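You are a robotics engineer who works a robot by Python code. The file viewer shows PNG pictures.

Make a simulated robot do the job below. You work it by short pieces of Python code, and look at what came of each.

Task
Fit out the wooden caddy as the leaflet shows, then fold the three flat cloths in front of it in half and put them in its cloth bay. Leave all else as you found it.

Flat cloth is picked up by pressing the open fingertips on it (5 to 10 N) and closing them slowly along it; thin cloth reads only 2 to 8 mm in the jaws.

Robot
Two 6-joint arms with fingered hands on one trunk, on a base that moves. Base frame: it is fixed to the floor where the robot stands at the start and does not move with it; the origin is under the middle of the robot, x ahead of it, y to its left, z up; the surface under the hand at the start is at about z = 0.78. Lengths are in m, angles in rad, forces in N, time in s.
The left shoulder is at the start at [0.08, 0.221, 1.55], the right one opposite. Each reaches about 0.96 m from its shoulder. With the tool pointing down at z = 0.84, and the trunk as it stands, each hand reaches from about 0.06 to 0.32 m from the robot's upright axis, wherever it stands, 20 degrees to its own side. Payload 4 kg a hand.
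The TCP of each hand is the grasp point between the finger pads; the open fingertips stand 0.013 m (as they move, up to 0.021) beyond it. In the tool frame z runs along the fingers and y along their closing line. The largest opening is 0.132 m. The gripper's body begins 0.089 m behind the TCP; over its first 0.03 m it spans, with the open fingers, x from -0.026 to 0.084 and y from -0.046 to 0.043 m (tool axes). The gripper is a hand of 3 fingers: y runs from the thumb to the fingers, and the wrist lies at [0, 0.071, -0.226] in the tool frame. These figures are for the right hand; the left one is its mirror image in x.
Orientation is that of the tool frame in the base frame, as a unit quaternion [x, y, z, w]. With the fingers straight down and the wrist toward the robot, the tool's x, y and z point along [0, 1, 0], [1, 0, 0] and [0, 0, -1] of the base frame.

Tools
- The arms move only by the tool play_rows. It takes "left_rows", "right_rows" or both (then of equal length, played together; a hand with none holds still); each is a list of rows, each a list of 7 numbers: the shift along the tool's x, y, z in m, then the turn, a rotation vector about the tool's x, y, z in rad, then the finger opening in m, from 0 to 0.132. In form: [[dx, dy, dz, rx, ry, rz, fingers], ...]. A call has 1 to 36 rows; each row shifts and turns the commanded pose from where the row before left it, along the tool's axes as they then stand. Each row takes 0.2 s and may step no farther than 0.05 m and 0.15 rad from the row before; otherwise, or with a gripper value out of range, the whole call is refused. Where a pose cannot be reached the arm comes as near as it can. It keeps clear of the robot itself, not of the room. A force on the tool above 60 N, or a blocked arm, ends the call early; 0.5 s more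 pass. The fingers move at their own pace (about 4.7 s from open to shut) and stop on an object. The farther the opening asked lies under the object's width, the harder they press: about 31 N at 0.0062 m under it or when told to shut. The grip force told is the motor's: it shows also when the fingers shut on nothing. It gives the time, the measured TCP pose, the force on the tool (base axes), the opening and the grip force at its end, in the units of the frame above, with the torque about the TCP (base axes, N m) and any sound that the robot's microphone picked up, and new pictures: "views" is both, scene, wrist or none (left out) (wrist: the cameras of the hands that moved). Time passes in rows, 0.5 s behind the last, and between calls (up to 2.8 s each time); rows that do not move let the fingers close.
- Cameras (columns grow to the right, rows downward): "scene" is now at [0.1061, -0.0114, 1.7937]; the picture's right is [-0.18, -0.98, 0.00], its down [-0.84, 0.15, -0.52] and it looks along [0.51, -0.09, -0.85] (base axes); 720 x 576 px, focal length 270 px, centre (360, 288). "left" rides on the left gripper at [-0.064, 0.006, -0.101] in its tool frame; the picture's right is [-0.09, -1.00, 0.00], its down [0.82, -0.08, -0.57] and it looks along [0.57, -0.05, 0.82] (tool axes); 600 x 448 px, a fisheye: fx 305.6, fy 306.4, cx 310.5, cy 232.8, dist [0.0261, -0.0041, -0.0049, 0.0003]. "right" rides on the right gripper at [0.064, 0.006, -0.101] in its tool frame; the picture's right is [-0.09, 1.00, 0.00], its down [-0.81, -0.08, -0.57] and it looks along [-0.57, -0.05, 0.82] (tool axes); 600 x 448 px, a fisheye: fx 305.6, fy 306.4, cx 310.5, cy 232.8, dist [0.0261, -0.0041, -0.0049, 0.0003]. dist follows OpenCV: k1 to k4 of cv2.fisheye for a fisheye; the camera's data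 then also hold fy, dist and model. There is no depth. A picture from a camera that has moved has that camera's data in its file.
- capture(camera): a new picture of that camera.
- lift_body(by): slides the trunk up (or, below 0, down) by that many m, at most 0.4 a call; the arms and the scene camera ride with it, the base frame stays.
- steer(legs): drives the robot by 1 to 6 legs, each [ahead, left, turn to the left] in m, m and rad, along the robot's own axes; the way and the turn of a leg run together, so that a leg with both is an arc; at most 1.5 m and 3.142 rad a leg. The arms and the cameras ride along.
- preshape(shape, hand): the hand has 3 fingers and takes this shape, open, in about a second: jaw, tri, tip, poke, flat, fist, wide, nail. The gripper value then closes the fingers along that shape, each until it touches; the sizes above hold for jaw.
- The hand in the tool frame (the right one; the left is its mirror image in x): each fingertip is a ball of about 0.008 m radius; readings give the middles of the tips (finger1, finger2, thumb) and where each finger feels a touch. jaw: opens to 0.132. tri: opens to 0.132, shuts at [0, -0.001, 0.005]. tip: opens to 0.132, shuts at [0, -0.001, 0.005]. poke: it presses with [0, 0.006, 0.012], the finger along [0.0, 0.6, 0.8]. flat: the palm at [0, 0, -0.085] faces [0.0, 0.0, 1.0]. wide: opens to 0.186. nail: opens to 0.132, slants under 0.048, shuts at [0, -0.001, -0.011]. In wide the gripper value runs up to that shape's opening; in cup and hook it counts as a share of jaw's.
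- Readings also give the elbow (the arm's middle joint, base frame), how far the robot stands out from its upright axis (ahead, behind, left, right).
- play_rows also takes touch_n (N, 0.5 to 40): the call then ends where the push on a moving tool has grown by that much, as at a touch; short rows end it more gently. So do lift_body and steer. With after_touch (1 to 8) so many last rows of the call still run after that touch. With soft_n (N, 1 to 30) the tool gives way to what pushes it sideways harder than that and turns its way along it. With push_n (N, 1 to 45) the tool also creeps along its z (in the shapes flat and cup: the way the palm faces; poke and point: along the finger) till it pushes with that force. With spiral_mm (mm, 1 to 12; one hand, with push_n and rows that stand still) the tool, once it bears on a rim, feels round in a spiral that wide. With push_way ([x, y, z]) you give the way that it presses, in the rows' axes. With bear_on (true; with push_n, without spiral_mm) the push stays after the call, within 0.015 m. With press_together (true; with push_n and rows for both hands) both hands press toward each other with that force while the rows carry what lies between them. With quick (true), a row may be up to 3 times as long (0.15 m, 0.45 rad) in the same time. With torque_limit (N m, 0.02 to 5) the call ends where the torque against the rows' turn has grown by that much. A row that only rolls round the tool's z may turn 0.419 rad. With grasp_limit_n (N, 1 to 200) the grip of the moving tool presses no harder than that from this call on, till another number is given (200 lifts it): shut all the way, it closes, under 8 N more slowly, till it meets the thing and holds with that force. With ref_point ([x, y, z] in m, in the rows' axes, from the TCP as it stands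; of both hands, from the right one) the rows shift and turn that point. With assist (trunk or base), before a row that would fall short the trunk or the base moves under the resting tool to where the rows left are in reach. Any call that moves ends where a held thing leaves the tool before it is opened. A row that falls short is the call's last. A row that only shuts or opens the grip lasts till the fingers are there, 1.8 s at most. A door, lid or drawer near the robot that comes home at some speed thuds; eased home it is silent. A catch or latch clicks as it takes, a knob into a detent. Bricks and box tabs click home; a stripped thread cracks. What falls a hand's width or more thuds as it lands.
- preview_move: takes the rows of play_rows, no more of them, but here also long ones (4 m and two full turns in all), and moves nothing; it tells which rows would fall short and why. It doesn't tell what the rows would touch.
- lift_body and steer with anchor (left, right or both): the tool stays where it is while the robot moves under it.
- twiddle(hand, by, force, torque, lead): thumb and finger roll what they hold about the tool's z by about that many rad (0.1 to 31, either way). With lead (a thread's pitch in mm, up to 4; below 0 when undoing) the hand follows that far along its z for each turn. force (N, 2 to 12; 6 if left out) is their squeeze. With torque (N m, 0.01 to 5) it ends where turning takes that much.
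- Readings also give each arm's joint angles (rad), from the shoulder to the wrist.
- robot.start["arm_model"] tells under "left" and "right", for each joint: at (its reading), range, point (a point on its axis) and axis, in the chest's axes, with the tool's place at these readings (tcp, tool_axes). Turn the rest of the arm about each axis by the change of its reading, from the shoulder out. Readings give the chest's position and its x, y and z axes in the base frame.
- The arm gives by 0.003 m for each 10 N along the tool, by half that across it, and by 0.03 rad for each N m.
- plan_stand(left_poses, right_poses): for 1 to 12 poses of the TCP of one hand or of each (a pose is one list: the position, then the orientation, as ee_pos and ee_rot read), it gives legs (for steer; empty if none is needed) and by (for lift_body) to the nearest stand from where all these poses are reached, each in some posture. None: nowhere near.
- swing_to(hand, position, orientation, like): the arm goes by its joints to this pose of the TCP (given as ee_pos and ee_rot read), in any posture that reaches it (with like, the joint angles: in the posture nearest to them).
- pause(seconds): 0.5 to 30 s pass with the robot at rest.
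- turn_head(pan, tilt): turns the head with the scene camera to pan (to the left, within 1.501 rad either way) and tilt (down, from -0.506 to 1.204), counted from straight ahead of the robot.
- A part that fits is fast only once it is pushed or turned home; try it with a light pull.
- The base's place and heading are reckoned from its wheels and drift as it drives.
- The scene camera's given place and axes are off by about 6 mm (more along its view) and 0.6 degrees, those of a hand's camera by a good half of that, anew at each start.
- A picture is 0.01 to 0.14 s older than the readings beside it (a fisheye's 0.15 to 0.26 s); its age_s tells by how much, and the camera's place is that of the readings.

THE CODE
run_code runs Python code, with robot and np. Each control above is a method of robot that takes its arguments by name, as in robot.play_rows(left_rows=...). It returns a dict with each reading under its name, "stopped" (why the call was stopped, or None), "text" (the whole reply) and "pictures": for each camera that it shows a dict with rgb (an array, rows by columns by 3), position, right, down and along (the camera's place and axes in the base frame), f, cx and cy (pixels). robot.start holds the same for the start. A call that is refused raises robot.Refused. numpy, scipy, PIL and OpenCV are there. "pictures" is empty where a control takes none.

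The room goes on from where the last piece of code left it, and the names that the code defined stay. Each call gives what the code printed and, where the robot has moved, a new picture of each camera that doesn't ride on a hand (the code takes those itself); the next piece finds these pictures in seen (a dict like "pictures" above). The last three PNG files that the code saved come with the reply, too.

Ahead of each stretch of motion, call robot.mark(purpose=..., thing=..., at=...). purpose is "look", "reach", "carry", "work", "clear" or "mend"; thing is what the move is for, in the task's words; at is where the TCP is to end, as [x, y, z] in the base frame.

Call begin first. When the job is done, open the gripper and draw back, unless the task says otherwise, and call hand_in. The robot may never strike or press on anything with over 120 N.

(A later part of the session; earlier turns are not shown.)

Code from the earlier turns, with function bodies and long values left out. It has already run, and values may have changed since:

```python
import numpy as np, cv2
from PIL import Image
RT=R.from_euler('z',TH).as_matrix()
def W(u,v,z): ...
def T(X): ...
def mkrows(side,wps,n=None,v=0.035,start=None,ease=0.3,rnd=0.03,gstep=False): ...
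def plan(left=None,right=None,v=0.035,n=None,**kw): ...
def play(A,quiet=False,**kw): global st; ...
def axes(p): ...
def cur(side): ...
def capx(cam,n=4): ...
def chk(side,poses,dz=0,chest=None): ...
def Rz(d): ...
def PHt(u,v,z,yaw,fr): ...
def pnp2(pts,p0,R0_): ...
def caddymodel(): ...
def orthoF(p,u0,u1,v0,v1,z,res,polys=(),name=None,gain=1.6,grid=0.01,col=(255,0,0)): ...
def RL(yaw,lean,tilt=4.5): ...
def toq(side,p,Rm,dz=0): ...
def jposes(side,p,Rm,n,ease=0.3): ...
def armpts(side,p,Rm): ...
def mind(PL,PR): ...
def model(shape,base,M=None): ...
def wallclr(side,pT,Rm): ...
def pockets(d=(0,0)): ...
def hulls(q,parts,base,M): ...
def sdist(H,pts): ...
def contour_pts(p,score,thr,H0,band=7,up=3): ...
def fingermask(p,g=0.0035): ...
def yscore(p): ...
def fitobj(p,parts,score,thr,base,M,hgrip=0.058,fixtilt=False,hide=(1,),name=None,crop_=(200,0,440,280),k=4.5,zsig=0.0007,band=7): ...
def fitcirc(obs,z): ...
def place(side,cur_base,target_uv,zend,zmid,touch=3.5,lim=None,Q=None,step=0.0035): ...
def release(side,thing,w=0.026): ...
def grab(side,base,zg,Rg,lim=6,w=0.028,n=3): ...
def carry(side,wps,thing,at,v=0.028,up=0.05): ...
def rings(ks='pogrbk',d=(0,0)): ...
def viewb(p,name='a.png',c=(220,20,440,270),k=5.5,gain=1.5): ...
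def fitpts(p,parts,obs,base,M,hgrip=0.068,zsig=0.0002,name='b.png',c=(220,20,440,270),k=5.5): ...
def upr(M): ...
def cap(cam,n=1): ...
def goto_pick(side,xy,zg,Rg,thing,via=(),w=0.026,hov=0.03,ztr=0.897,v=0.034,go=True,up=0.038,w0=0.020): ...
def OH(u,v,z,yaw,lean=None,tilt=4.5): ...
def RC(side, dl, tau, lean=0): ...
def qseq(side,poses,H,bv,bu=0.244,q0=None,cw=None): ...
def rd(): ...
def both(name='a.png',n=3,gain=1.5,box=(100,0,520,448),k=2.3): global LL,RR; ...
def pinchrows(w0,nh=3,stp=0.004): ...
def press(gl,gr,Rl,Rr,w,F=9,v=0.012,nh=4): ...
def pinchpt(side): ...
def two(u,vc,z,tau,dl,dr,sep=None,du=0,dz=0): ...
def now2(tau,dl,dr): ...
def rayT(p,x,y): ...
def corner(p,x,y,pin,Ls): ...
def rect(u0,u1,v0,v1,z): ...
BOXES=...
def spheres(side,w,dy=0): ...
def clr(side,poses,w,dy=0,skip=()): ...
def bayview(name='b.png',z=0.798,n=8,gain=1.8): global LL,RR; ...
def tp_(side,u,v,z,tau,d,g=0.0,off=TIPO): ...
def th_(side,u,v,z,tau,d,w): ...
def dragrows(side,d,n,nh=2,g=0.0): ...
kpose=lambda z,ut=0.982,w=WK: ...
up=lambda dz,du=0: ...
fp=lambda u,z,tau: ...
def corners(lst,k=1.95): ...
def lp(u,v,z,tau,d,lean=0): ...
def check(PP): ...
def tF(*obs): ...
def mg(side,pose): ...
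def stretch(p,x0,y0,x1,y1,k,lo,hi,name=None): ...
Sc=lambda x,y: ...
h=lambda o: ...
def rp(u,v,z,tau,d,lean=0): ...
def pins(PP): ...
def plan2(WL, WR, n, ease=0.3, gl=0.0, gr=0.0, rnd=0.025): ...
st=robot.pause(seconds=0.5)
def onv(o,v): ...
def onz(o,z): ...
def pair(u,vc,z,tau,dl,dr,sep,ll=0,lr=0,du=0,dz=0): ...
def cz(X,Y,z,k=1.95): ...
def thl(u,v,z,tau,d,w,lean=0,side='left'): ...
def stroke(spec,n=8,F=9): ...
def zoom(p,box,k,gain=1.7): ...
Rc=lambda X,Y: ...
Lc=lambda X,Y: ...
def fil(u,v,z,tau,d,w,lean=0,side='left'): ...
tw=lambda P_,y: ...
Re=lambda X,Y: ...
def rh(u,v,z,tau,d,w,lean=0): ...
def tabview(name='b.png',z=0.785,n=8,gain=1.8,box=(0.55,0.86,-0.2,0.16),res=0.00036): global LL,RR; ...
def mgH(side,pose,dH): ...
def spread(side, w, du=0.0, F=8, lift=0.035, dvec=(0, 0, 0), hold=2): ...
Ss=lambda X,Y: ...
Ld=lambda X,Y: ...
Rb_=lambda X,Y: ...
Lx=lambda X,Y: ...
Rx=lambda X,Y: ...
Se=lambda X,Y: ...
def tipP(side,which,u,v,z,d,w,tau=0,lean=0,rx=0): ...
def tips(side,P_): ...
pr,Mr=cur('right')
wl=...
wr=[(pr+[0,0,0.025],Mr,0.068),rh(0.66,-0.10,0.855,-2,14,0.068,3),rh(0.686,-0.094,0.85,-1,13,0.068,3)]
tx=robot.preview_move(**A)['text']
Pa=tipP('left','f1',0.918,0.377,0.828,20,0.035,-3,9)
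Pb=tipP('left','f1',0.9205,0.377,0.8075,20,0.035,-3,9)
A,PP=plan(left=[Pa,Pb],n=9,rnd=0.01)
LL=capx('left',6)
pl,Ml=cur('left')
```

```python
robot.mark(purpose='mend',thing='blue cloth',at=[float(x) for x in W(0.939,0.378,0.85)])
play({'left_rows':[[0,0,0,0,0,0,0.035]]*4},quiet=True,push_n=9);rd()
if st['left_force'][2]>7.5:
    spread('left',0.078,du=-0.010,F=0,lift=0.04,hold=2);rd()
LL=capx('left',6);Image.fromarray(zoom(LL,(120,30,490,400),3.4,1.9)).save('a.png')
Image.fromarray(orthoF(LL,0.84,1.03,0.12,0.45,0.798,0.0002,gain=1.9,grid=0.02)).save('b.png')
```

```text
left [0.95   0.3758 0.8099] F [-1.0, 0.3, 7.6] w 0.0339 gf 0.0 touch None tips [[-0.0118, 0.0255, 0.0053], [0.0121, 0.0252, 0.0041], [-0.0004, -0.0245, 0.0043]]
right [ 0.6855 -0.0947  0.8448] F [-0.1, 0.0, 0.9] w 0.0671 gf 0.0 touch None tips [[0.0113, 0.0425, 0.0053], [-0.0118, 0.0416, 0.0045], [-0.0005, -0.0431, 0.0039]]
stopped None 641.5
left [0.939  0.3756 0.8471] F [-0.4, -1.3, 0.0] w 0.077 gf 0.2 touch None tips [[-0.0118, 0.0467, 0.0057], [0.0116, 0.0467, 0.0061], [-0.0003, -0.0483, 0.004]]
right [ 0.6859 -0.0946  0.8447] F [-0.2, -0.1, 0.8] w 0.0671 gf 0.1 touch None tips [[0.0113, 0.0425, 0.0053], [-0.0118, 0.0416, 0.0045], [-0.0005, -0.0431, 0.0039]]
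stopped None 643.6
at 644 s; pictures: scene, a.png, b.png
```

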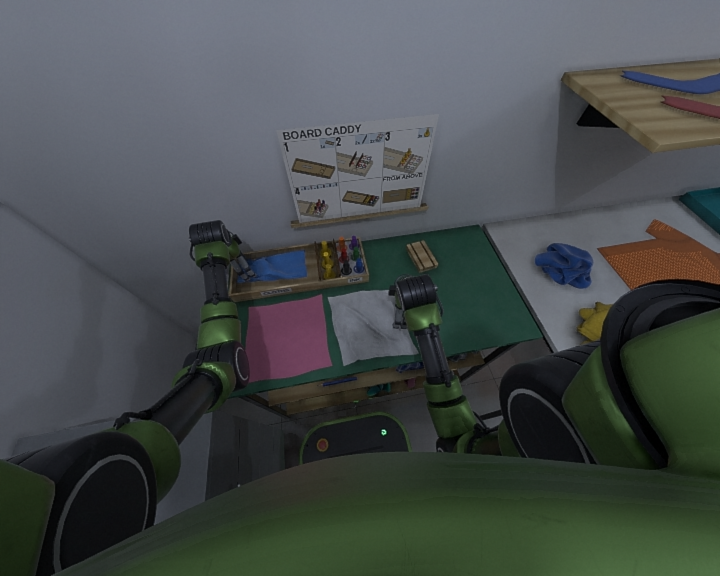

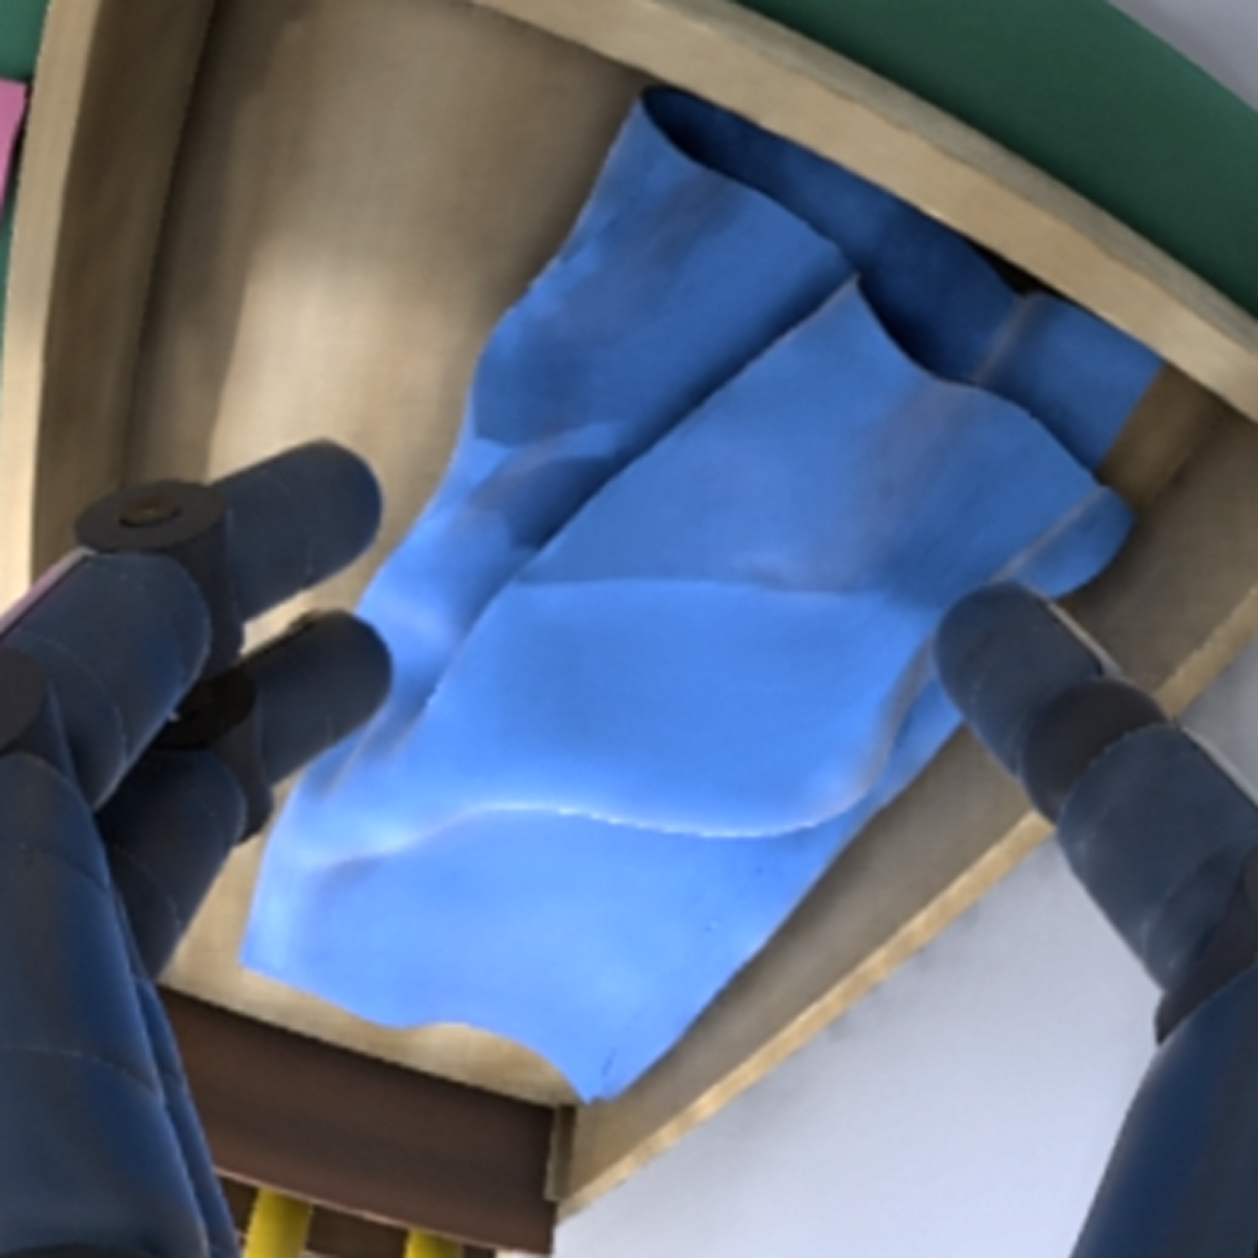

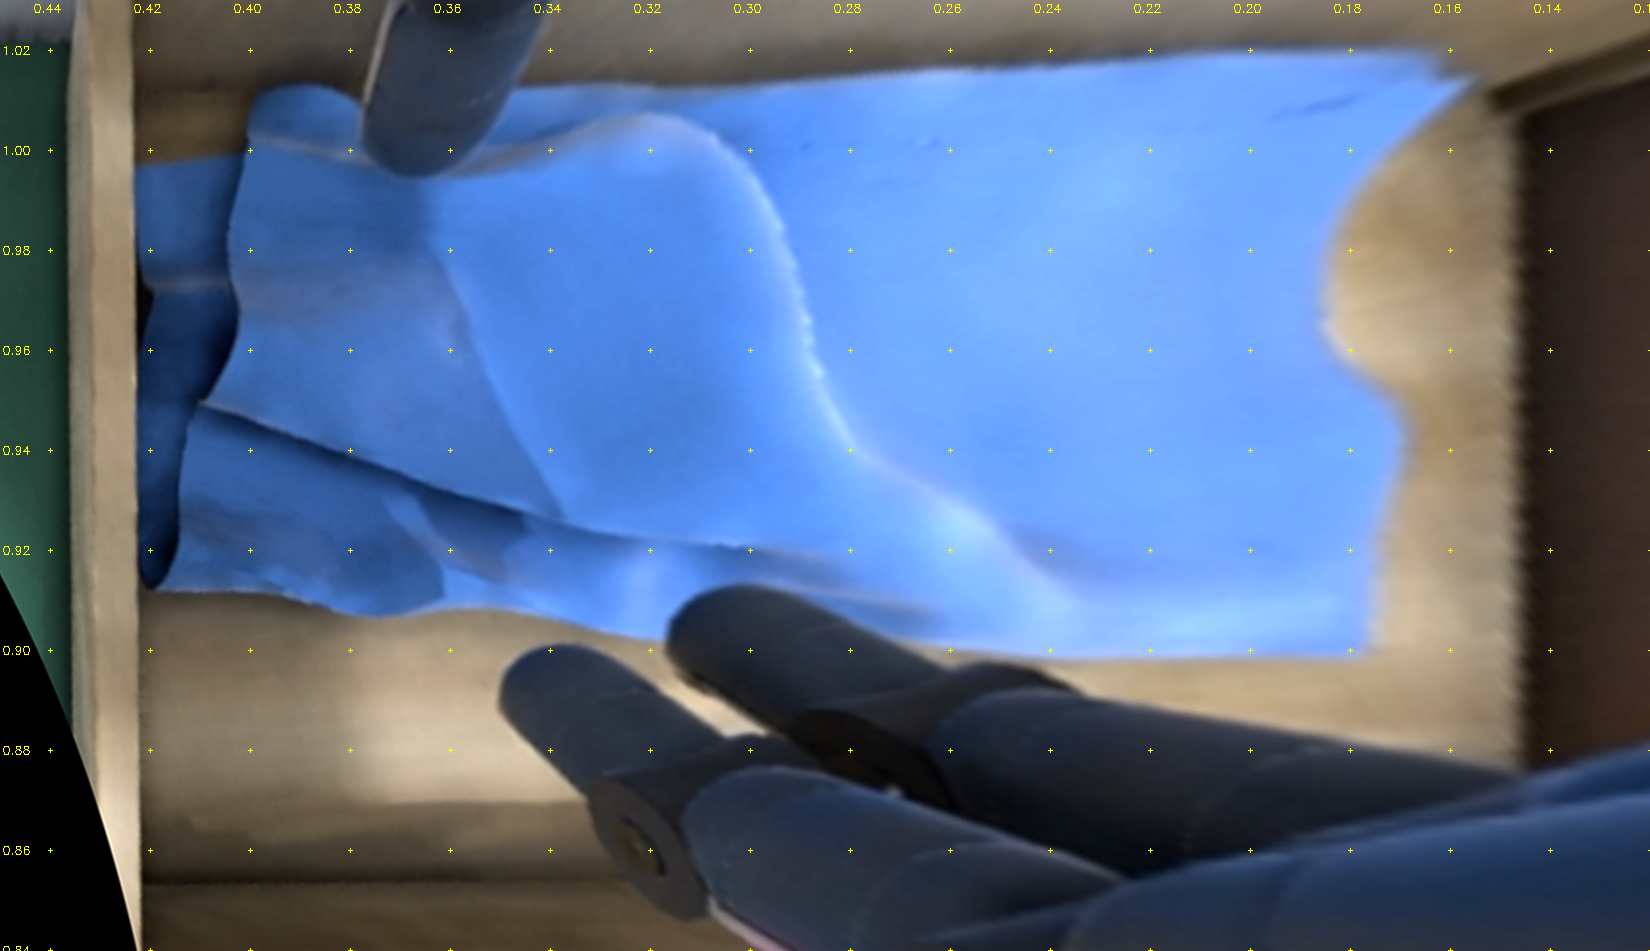

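```python
print(T(LL['position']) if 'position' in LL else None)
Ms=RC('left',20,-1,3)
wps=[(W(0.958,0.318,0.85),Ms,0.03),(W(0.961,0.314,0.836),Ms,0.03),(W(0.961,0.320,0.823),Ms,0.03),(W(0.960,0.334,0.8158),Ms,0.03),(W(0.956,0.354,0.8158),Ms,0.03),(W(0.953,0.362,0.83),Ms,0.03),(W(0.948,0.362,0.86),Ms,0.03)]
for w_ in wps[2:5]: print(tips('left',w_))
rows1,P1=mkrows('left',wps[:2],9,rnd=0.01)
rows2,P2=mkrows('left',wps[2:],14,start=wps[1][:2],rnd=0.006,ease=0.15)
rows=rows1+rows2
for r_ in rows: r_[6]=0.03
print(chk('left',P1+P2)[0].min(),clr('left',P1+P2,0.03),clr('left',P1[:5],0.07))
robot.mark(purpose='mend',thing='blue cloth',at=[float(x) for x in wps[-1][0]])
play({'left_rows':rows},quiet=True);rd()
LL=capx('left',6);Image.fromarray(zoom(LL,(120,30,490,400),3.4,1.9)).save('a.png')
Image.fromarray(orthoF(LL,0.84,1.03,0.12,0.45,0.798,0.0002,gain=1.9,grid=0.02)).save('b.png')
```

```text
[0.91055017 0.45202407 0.9386    ]
[[0.9348, 0.323, 0.8178], [0.943, 0.3005, 0.8189], [0.9836, 0.328, 0.8186]]
[[0.9338, 0.337, 0.8106], [0.942, 0.3145, 0.8117], [0.9826, 0.342, 0.8114]]
[[0.9298, 0.357, 0.8106], [0.938, 0.3345, 0.8117], [0.9786, 0.362, 0.8114]]
0.17 [('back', (0.0084, 12)), ('floor', (0.0084, 14)), ('wall', (0.0157, 8))] [('wall', (0.013, 4)), ('back', (0.0163, 4)), ('front', (0.0308, 0))]
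left [0.9489 0.3619 0.8603] F [0.3, -1.3, 0.4] w 0.0306 gf 0.2 touch None tips [[-0.0118, 0.0216, 0.0047], [0.0119, 0.0232, 0.0043], [-0.0001, -0.024, 0.0038]]
right [ 0.6859 -0.0947  0.8446] F [-0.3, -0.2, 0.9] w 0.0671 gf 0.1 touch None tips [[0.0113, 0.0425, 0.0053], [-0.0118, 0.0416, 0.0045], [-0.0005, -0.0431, 0.0039]]
stopped None 649.4
at 649 s; pictures: scene, a.png, b.png
```

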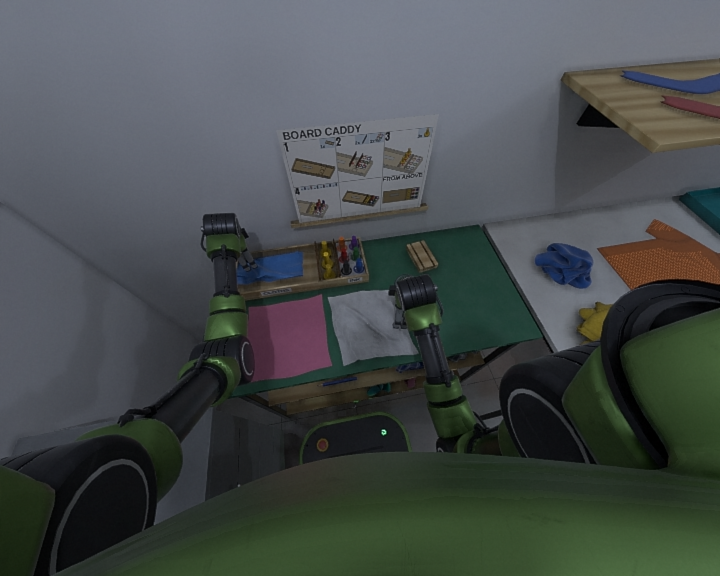

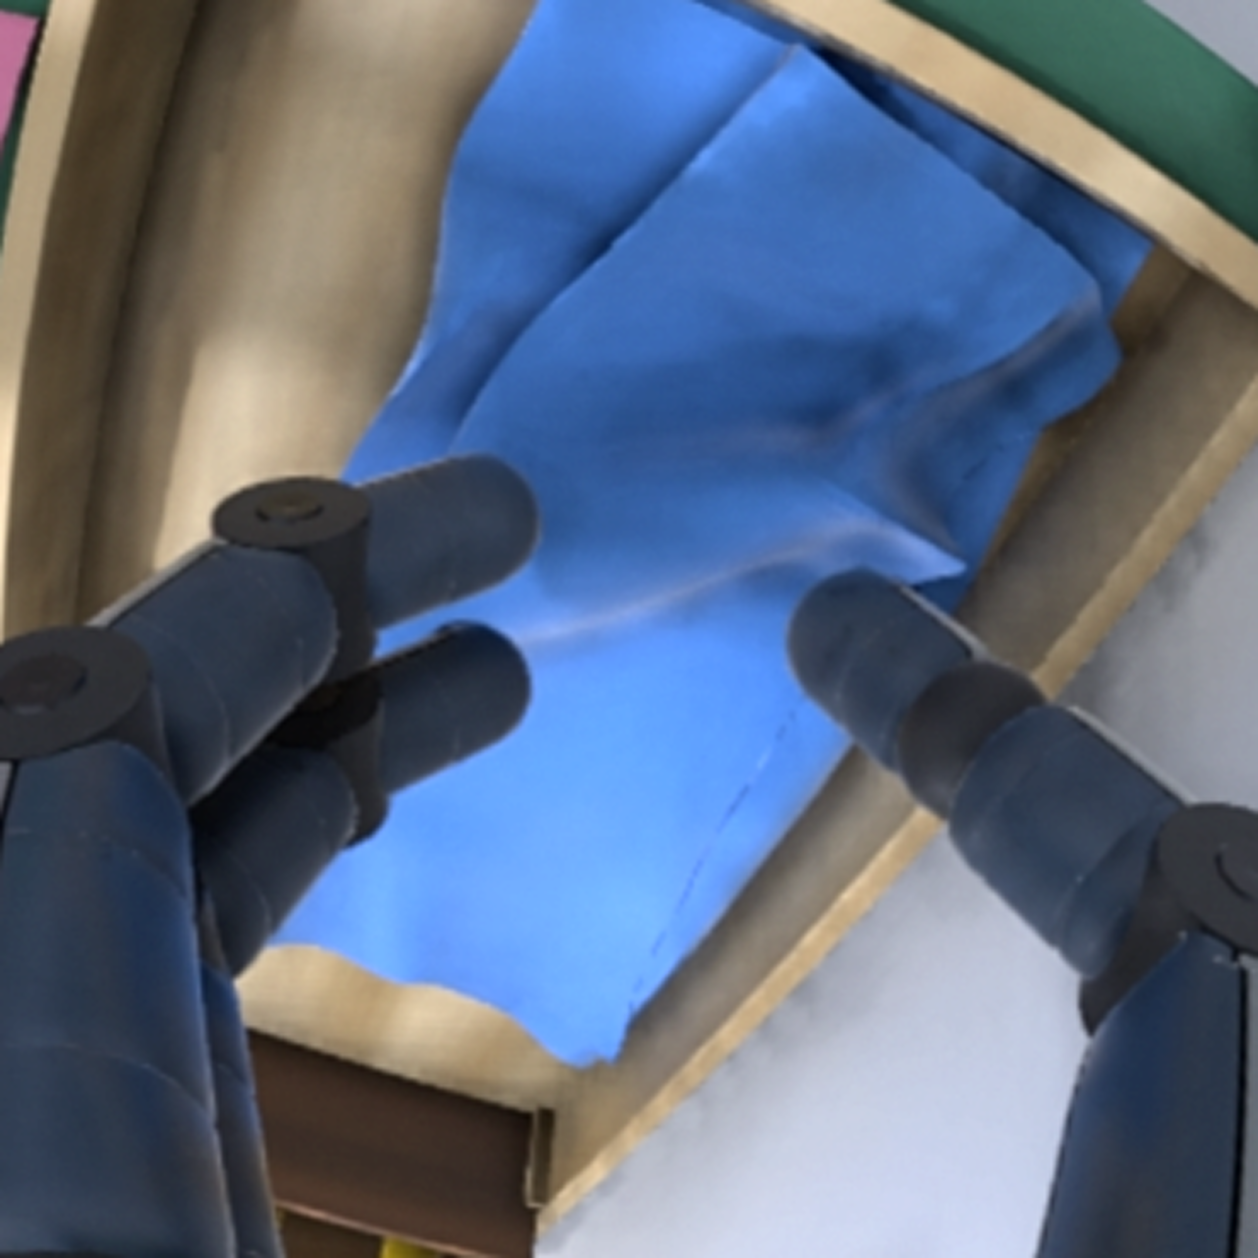

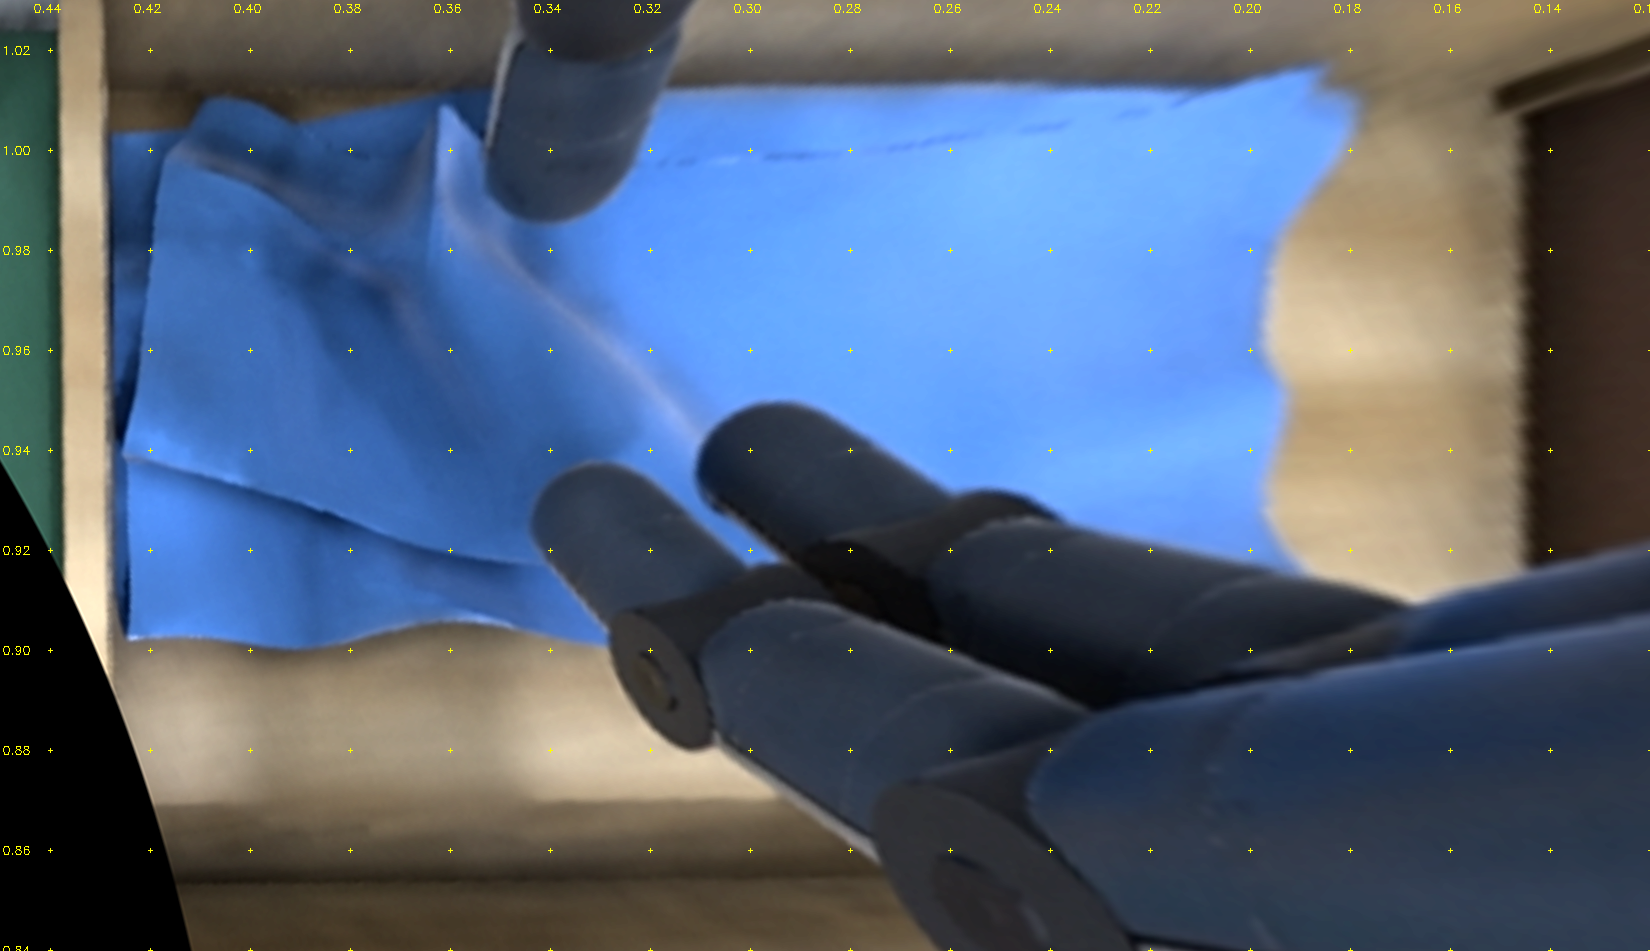

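```python
Ml_=RC('left',8,-1,3);Mr_=RC('right',13,-1,3)
wl=[(W(0.92,0.34,0.885),RC('left',20,-1,3),0.068),(W(0.74,0.12,0.875),RC('left',10,-1,3),0.068),(W(0.689,0.084,0.84),Ml_,0.068)]
A,PP=plan(left=wl,n=15,rnd=0.04)
for r_ in A['left_rows']: r_[6]=0.068
pr,Mr=cur('right');md=mind(PP['left'],[(pr,Mr)]*15);print(md,clr('left',PP['left'],0.068))
print([k for k in st.keys()])
tx=robot.preview_move(**A)['text'];print(tx[:60])
if tx.startswith('every') and md.min()>=0.135:
    robot.mark(purpose='reach',thing='white cloth',at=[float(x) for x in wl[-1][0]])
    play(A,quiet=True);rd()
    both('a.png',n=6,gain=1.5,box=(0,0,600,448),k=1.6)
    tabview('b.png',0.786,box=(0.54,0.86,-0.19,0.17),res=0.00038,gain=1.4)
    print(st['left_torque'],st['right_torque'])
```

```text
left rows 15 min margin 0.21 at 0 end 0.59 [-0.68  0.03  0.    1.91 -0.45 -1.42 -2.37]
[0.42 0.42 0.41 0.4  0.38 0.36 0.34 0.31 0.28 0.25 0.23 0.2  0.19 0.18 0.18] [('wall', (0.023, 0)), ('back', (0.0353, 0)), ('front', (0.0382, 7))]
['stopped', 'text', 'clock', 'left_ee_pos', 'left_ee_rot', 'left_force', 'left_torque', 'left_grip_width', 'left_grasp_force', 'left_shape', 'left_fingertips', 'left_joint angles', 'left_elbow', 'right_ee_pos', 'right_ee_rot', 'right_force', 'right_torque', 'right_grip_width', 'right_grasp_force', 'right_shape', 'right_fingertips', 'right_joint angles', 'right_elbow', "left joints allow a turn about the tool's z of", 'trunk travel left (down, up)', 'robot x, y, heading', 'stands out', 'chest position', 'chest axes', 'head pan, tilt', 'pictures']
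every row is in reach
left fingertips at the last pose, as n
left [0.688  0.0839 0.8413] F [0.7, -1.0, 0.6] w 0.0675 gf 0.1 touch None tips [[-0.0121, 0.0418, 0.0054], [0.0124, 0.0424, 0.0041], [-0.0003, -0.0425, 0.004]]
right [ 0.6858 -0.0953  0.8445] F [0.0, -0.4, 0.8] w 0.0671 gf 0.0 touch None tips [[0.0113, 0.0425, 0.0053], [-0.0118, 0.0416, 0.0045], [-0.0005, -0.0431, 0.0039]]
stopped None 653.5
[0.16, 0.1, 0.01] [0.05, 0.03, -0.02]
at 654 s; pictures: scene, a.png, b.png
```

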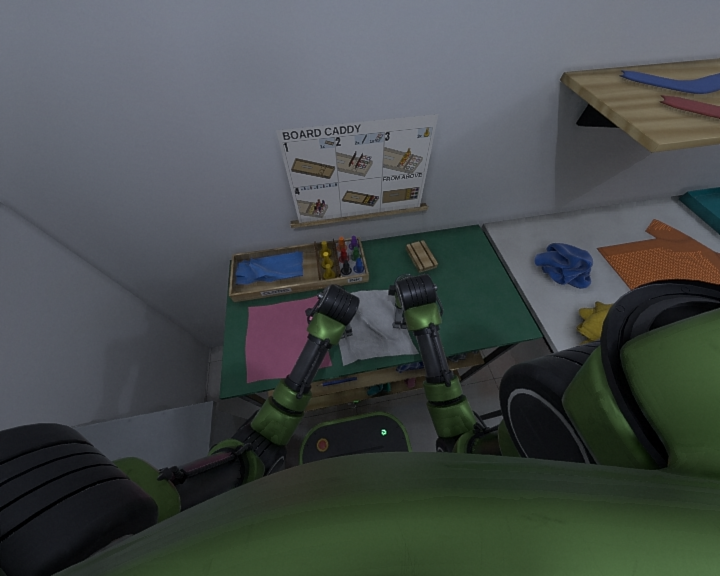

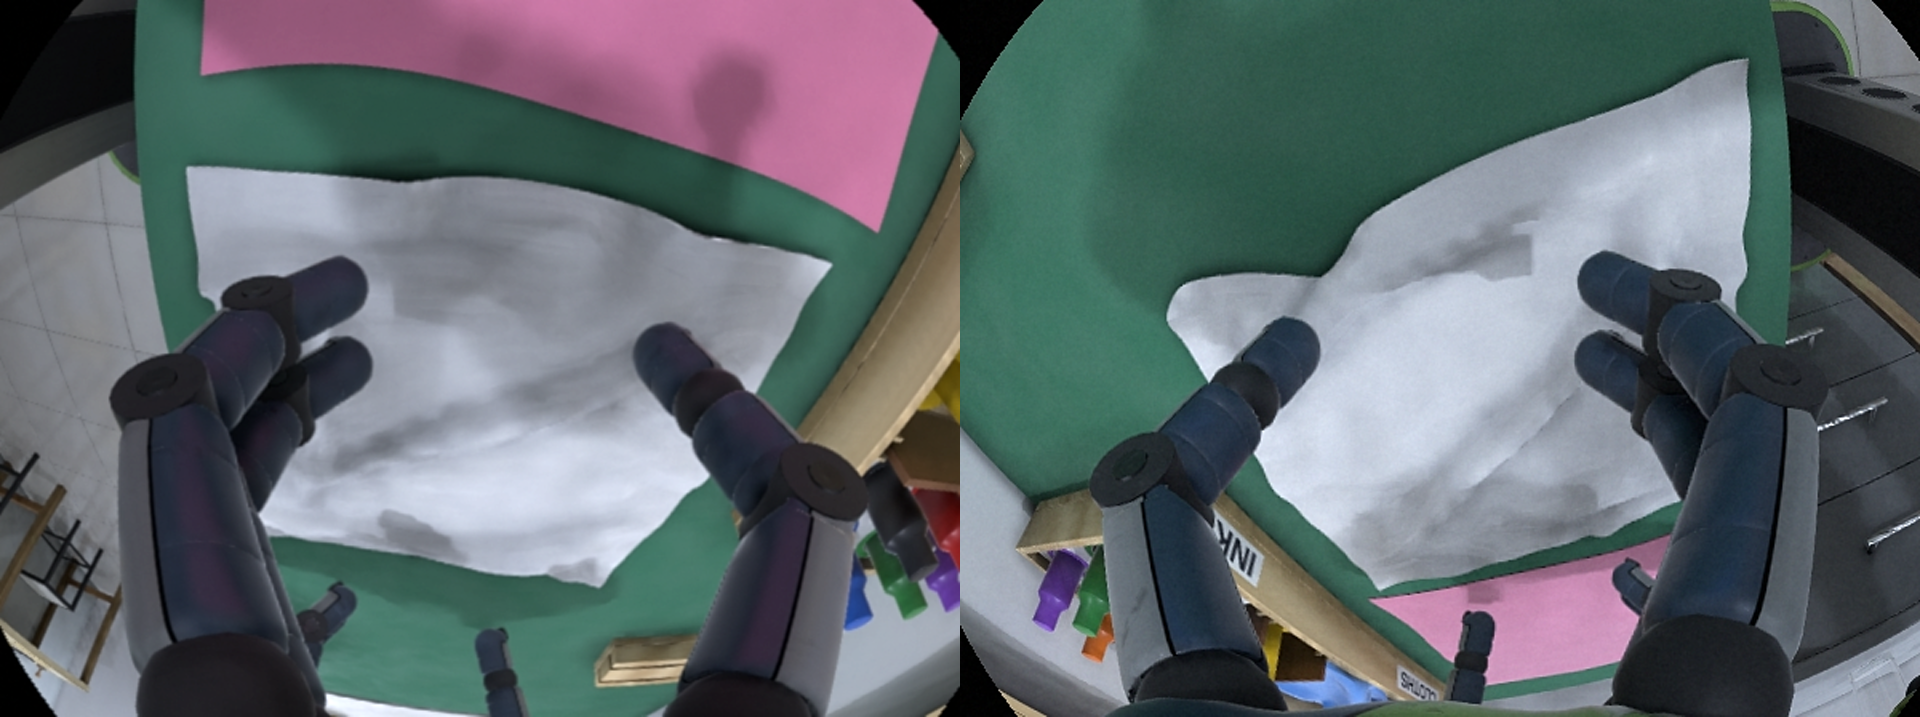

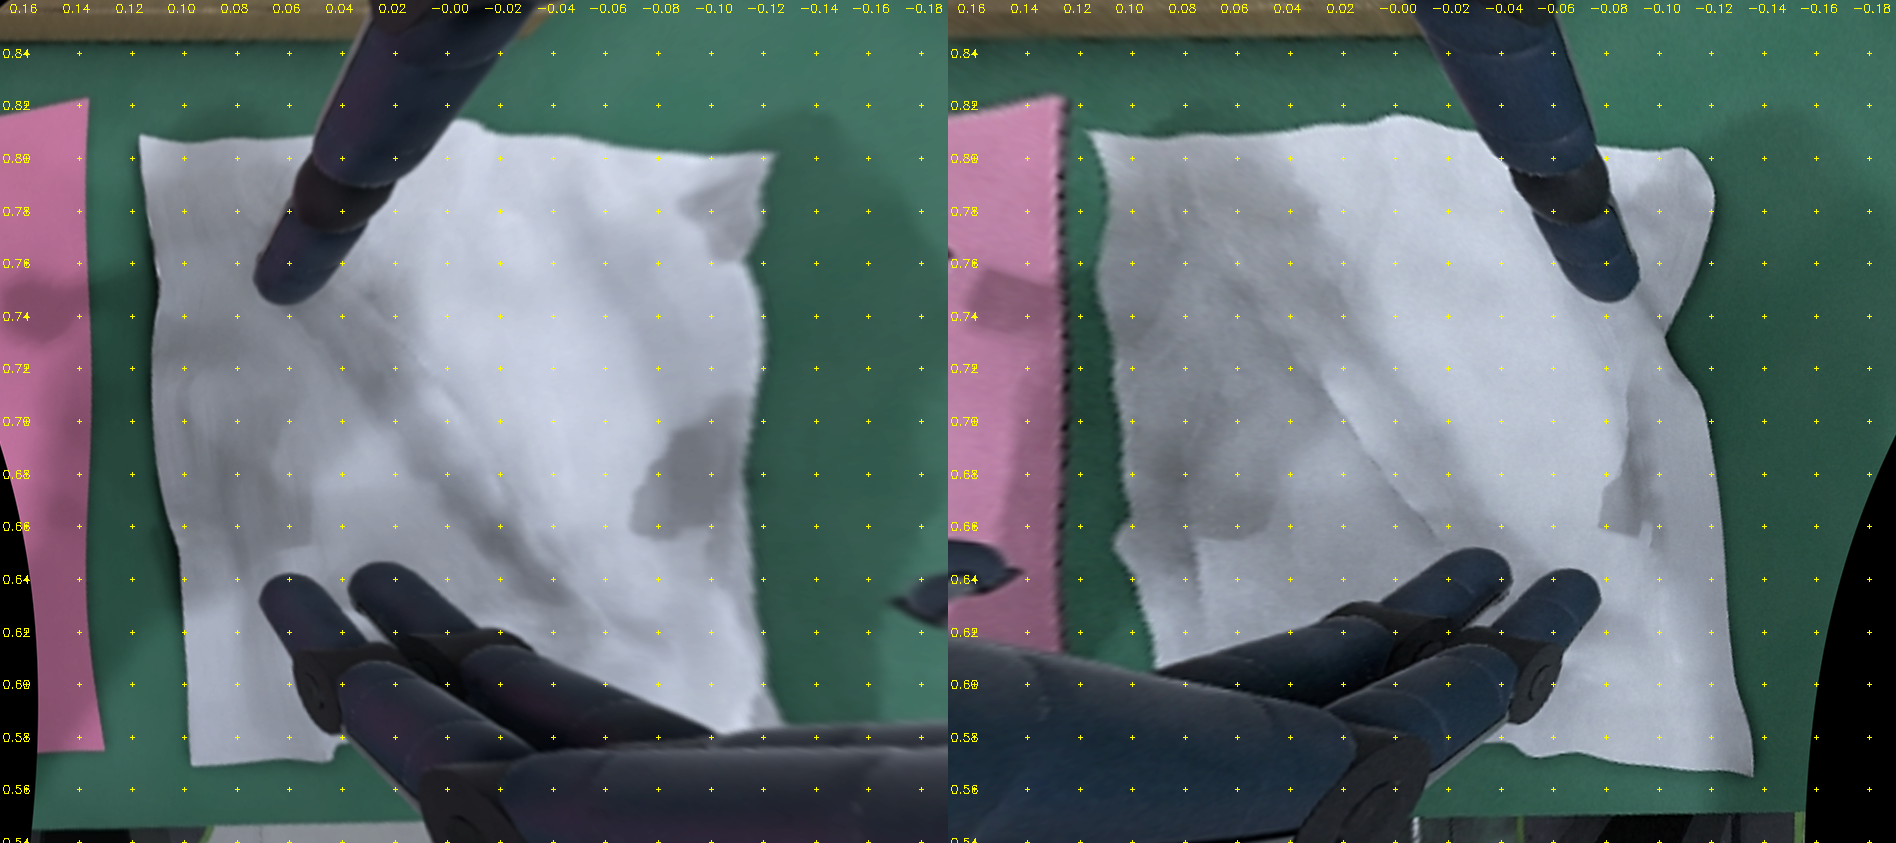

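```python
t0={s_:np.array(st[s_+'_torque']) for s_ in ('left','right')};f0={s_:np.array(st[s_+'_force']) for s_ in ('left','right')}
gl=W(0.689,0.084,0.7975);gr=W(0.690,-0.085,0.7975)
print(tips('left',(gl,Ml_,0.068)),tips('right',(gr,Mr_,0.068)))
robot.mark(purpose='reach',thing='white cloth',at=[float(x) for x in gr])
press(gl,gr,Ml_,Mr_,0.068,F=9,v=0.02)
def bal():
    for s_ in ('left','right'):
        F=(np.array(st[s_+'_force'])-f0[s_])@RT;Tq=(np.array(st[s_+'_torque'])-t0[s_])@RT
        print(s_,'F',F.round(1),'Tq',Tq.round(3),'centre of load du,dv',round((-Tq[1]-0.013*F[0])/F[2],4),round((Tq[0]-0.013*F[1])/F[2],4))
bal()
both('a.png',n=4,gain=1.5,box=(0,0,600,448),k=1.6)
```

```text
[[0.6452, 0.0897, 0.7926], [0.6485, 0.066, 0.7938], [0.7315, 0.0898, 0.7928]] [[0.6459, -0.0869, 0.7926], [0.6513, -0.0635, 0.7938], [0.7319, -0.0945, 0.7928]]
left rows 4 min margin 0.61 at 0 end 0.69 [-0.67  0.01  0.    1.81 -0.46 -1.31 -2.31]
right rows 4 min margin 0.2 at 0 end 0.25 [-0.12 -0.21  0.    2.03 -0.2  -1.17 -2.76]
left [0.689  0.0842 0.7956] F [0.6, -0.4, 8.6] w 0.0673 gf 0.2 touch None tips [[-0.0121, 0.0418, 0.0054], [0.0124, 0.0424, 0.0041], [-0.0003, -0.0425, 0.004]]
right [ 0.69   -0.0844  0.7949] F [0.2, -0.5, 7.7] w 0.0673 gf 0.1 touch None tips [[0.0113, 0.0425, 0.0053], [-0.0118, 0.0416, 0.0045], [-0.0005, -0.0431, 0.0039]]
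stopped None 656.0
left F [-0.   0.6  8. ] Tq [0.198 0.083 0.05 ] centre of load du,dv -0.0103 0.0238
right F [ 0.2 -0.1  6.9] Tq [-0.04  -0.107  0.02 ] centre of load du,dv 0.0151 -0.0055
at 656 s; pictures: scene, a.png
```

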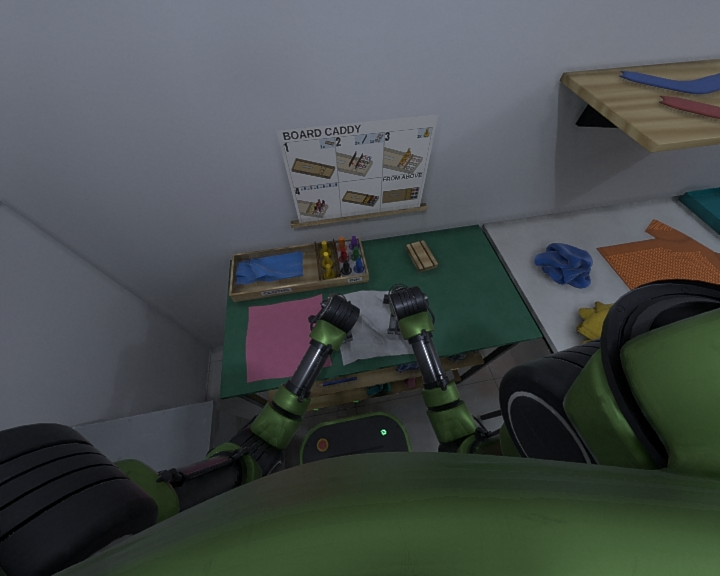

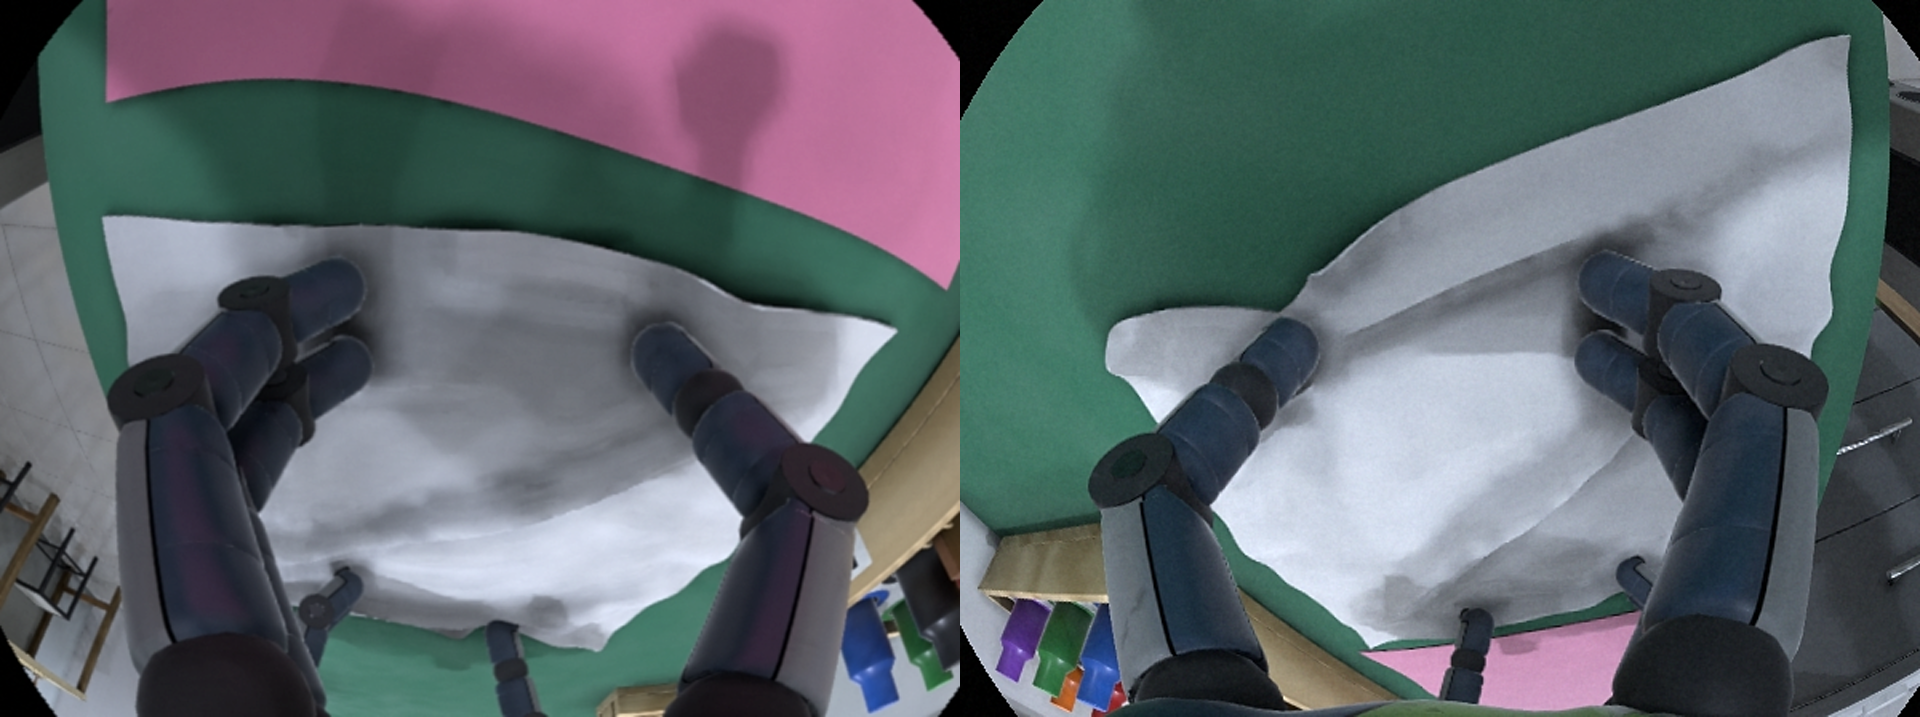

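```python
robot.mark(purpose='work',thing='white cloth',at=[float(x) for x in gr])
z0=[0,0,0,0,0,0,0.0]
play({'left_rows':[z0]*3,'right_rows':[z0]*3},quiet=True);rd()
both('a.png',n=4,gain=1.5,box=(0,0,600,448),k=1.6)
tabview('b.png',0.786,box=(0.54,0.86,-0.19,0.17),res=0.00038,gain=1.4)
```

```text
left [0.6888 0.0837 0.7949] F [-1.6, -1.2, 6.3] w 0.0084 gf 31.4 touch None tips [[-0.012, 0.0071, 0.0011], [0.0114, -0.0052, 0.0012], [-0.0002, -0.0055, -0.0014]]
right [ 0.6894 -0.0847  0.7936] F [0.5, -0.8, 4.7] w 0.0121 gf 30.8 touch None tips [[0.0117, 0.0063, -0.0001], [-0.0121, -0.0079, 0.0015], [0.0004, -0.011, -0.001]]
stopped None 660.1
at 662 s; pictures: scene, a.png, b.png
```

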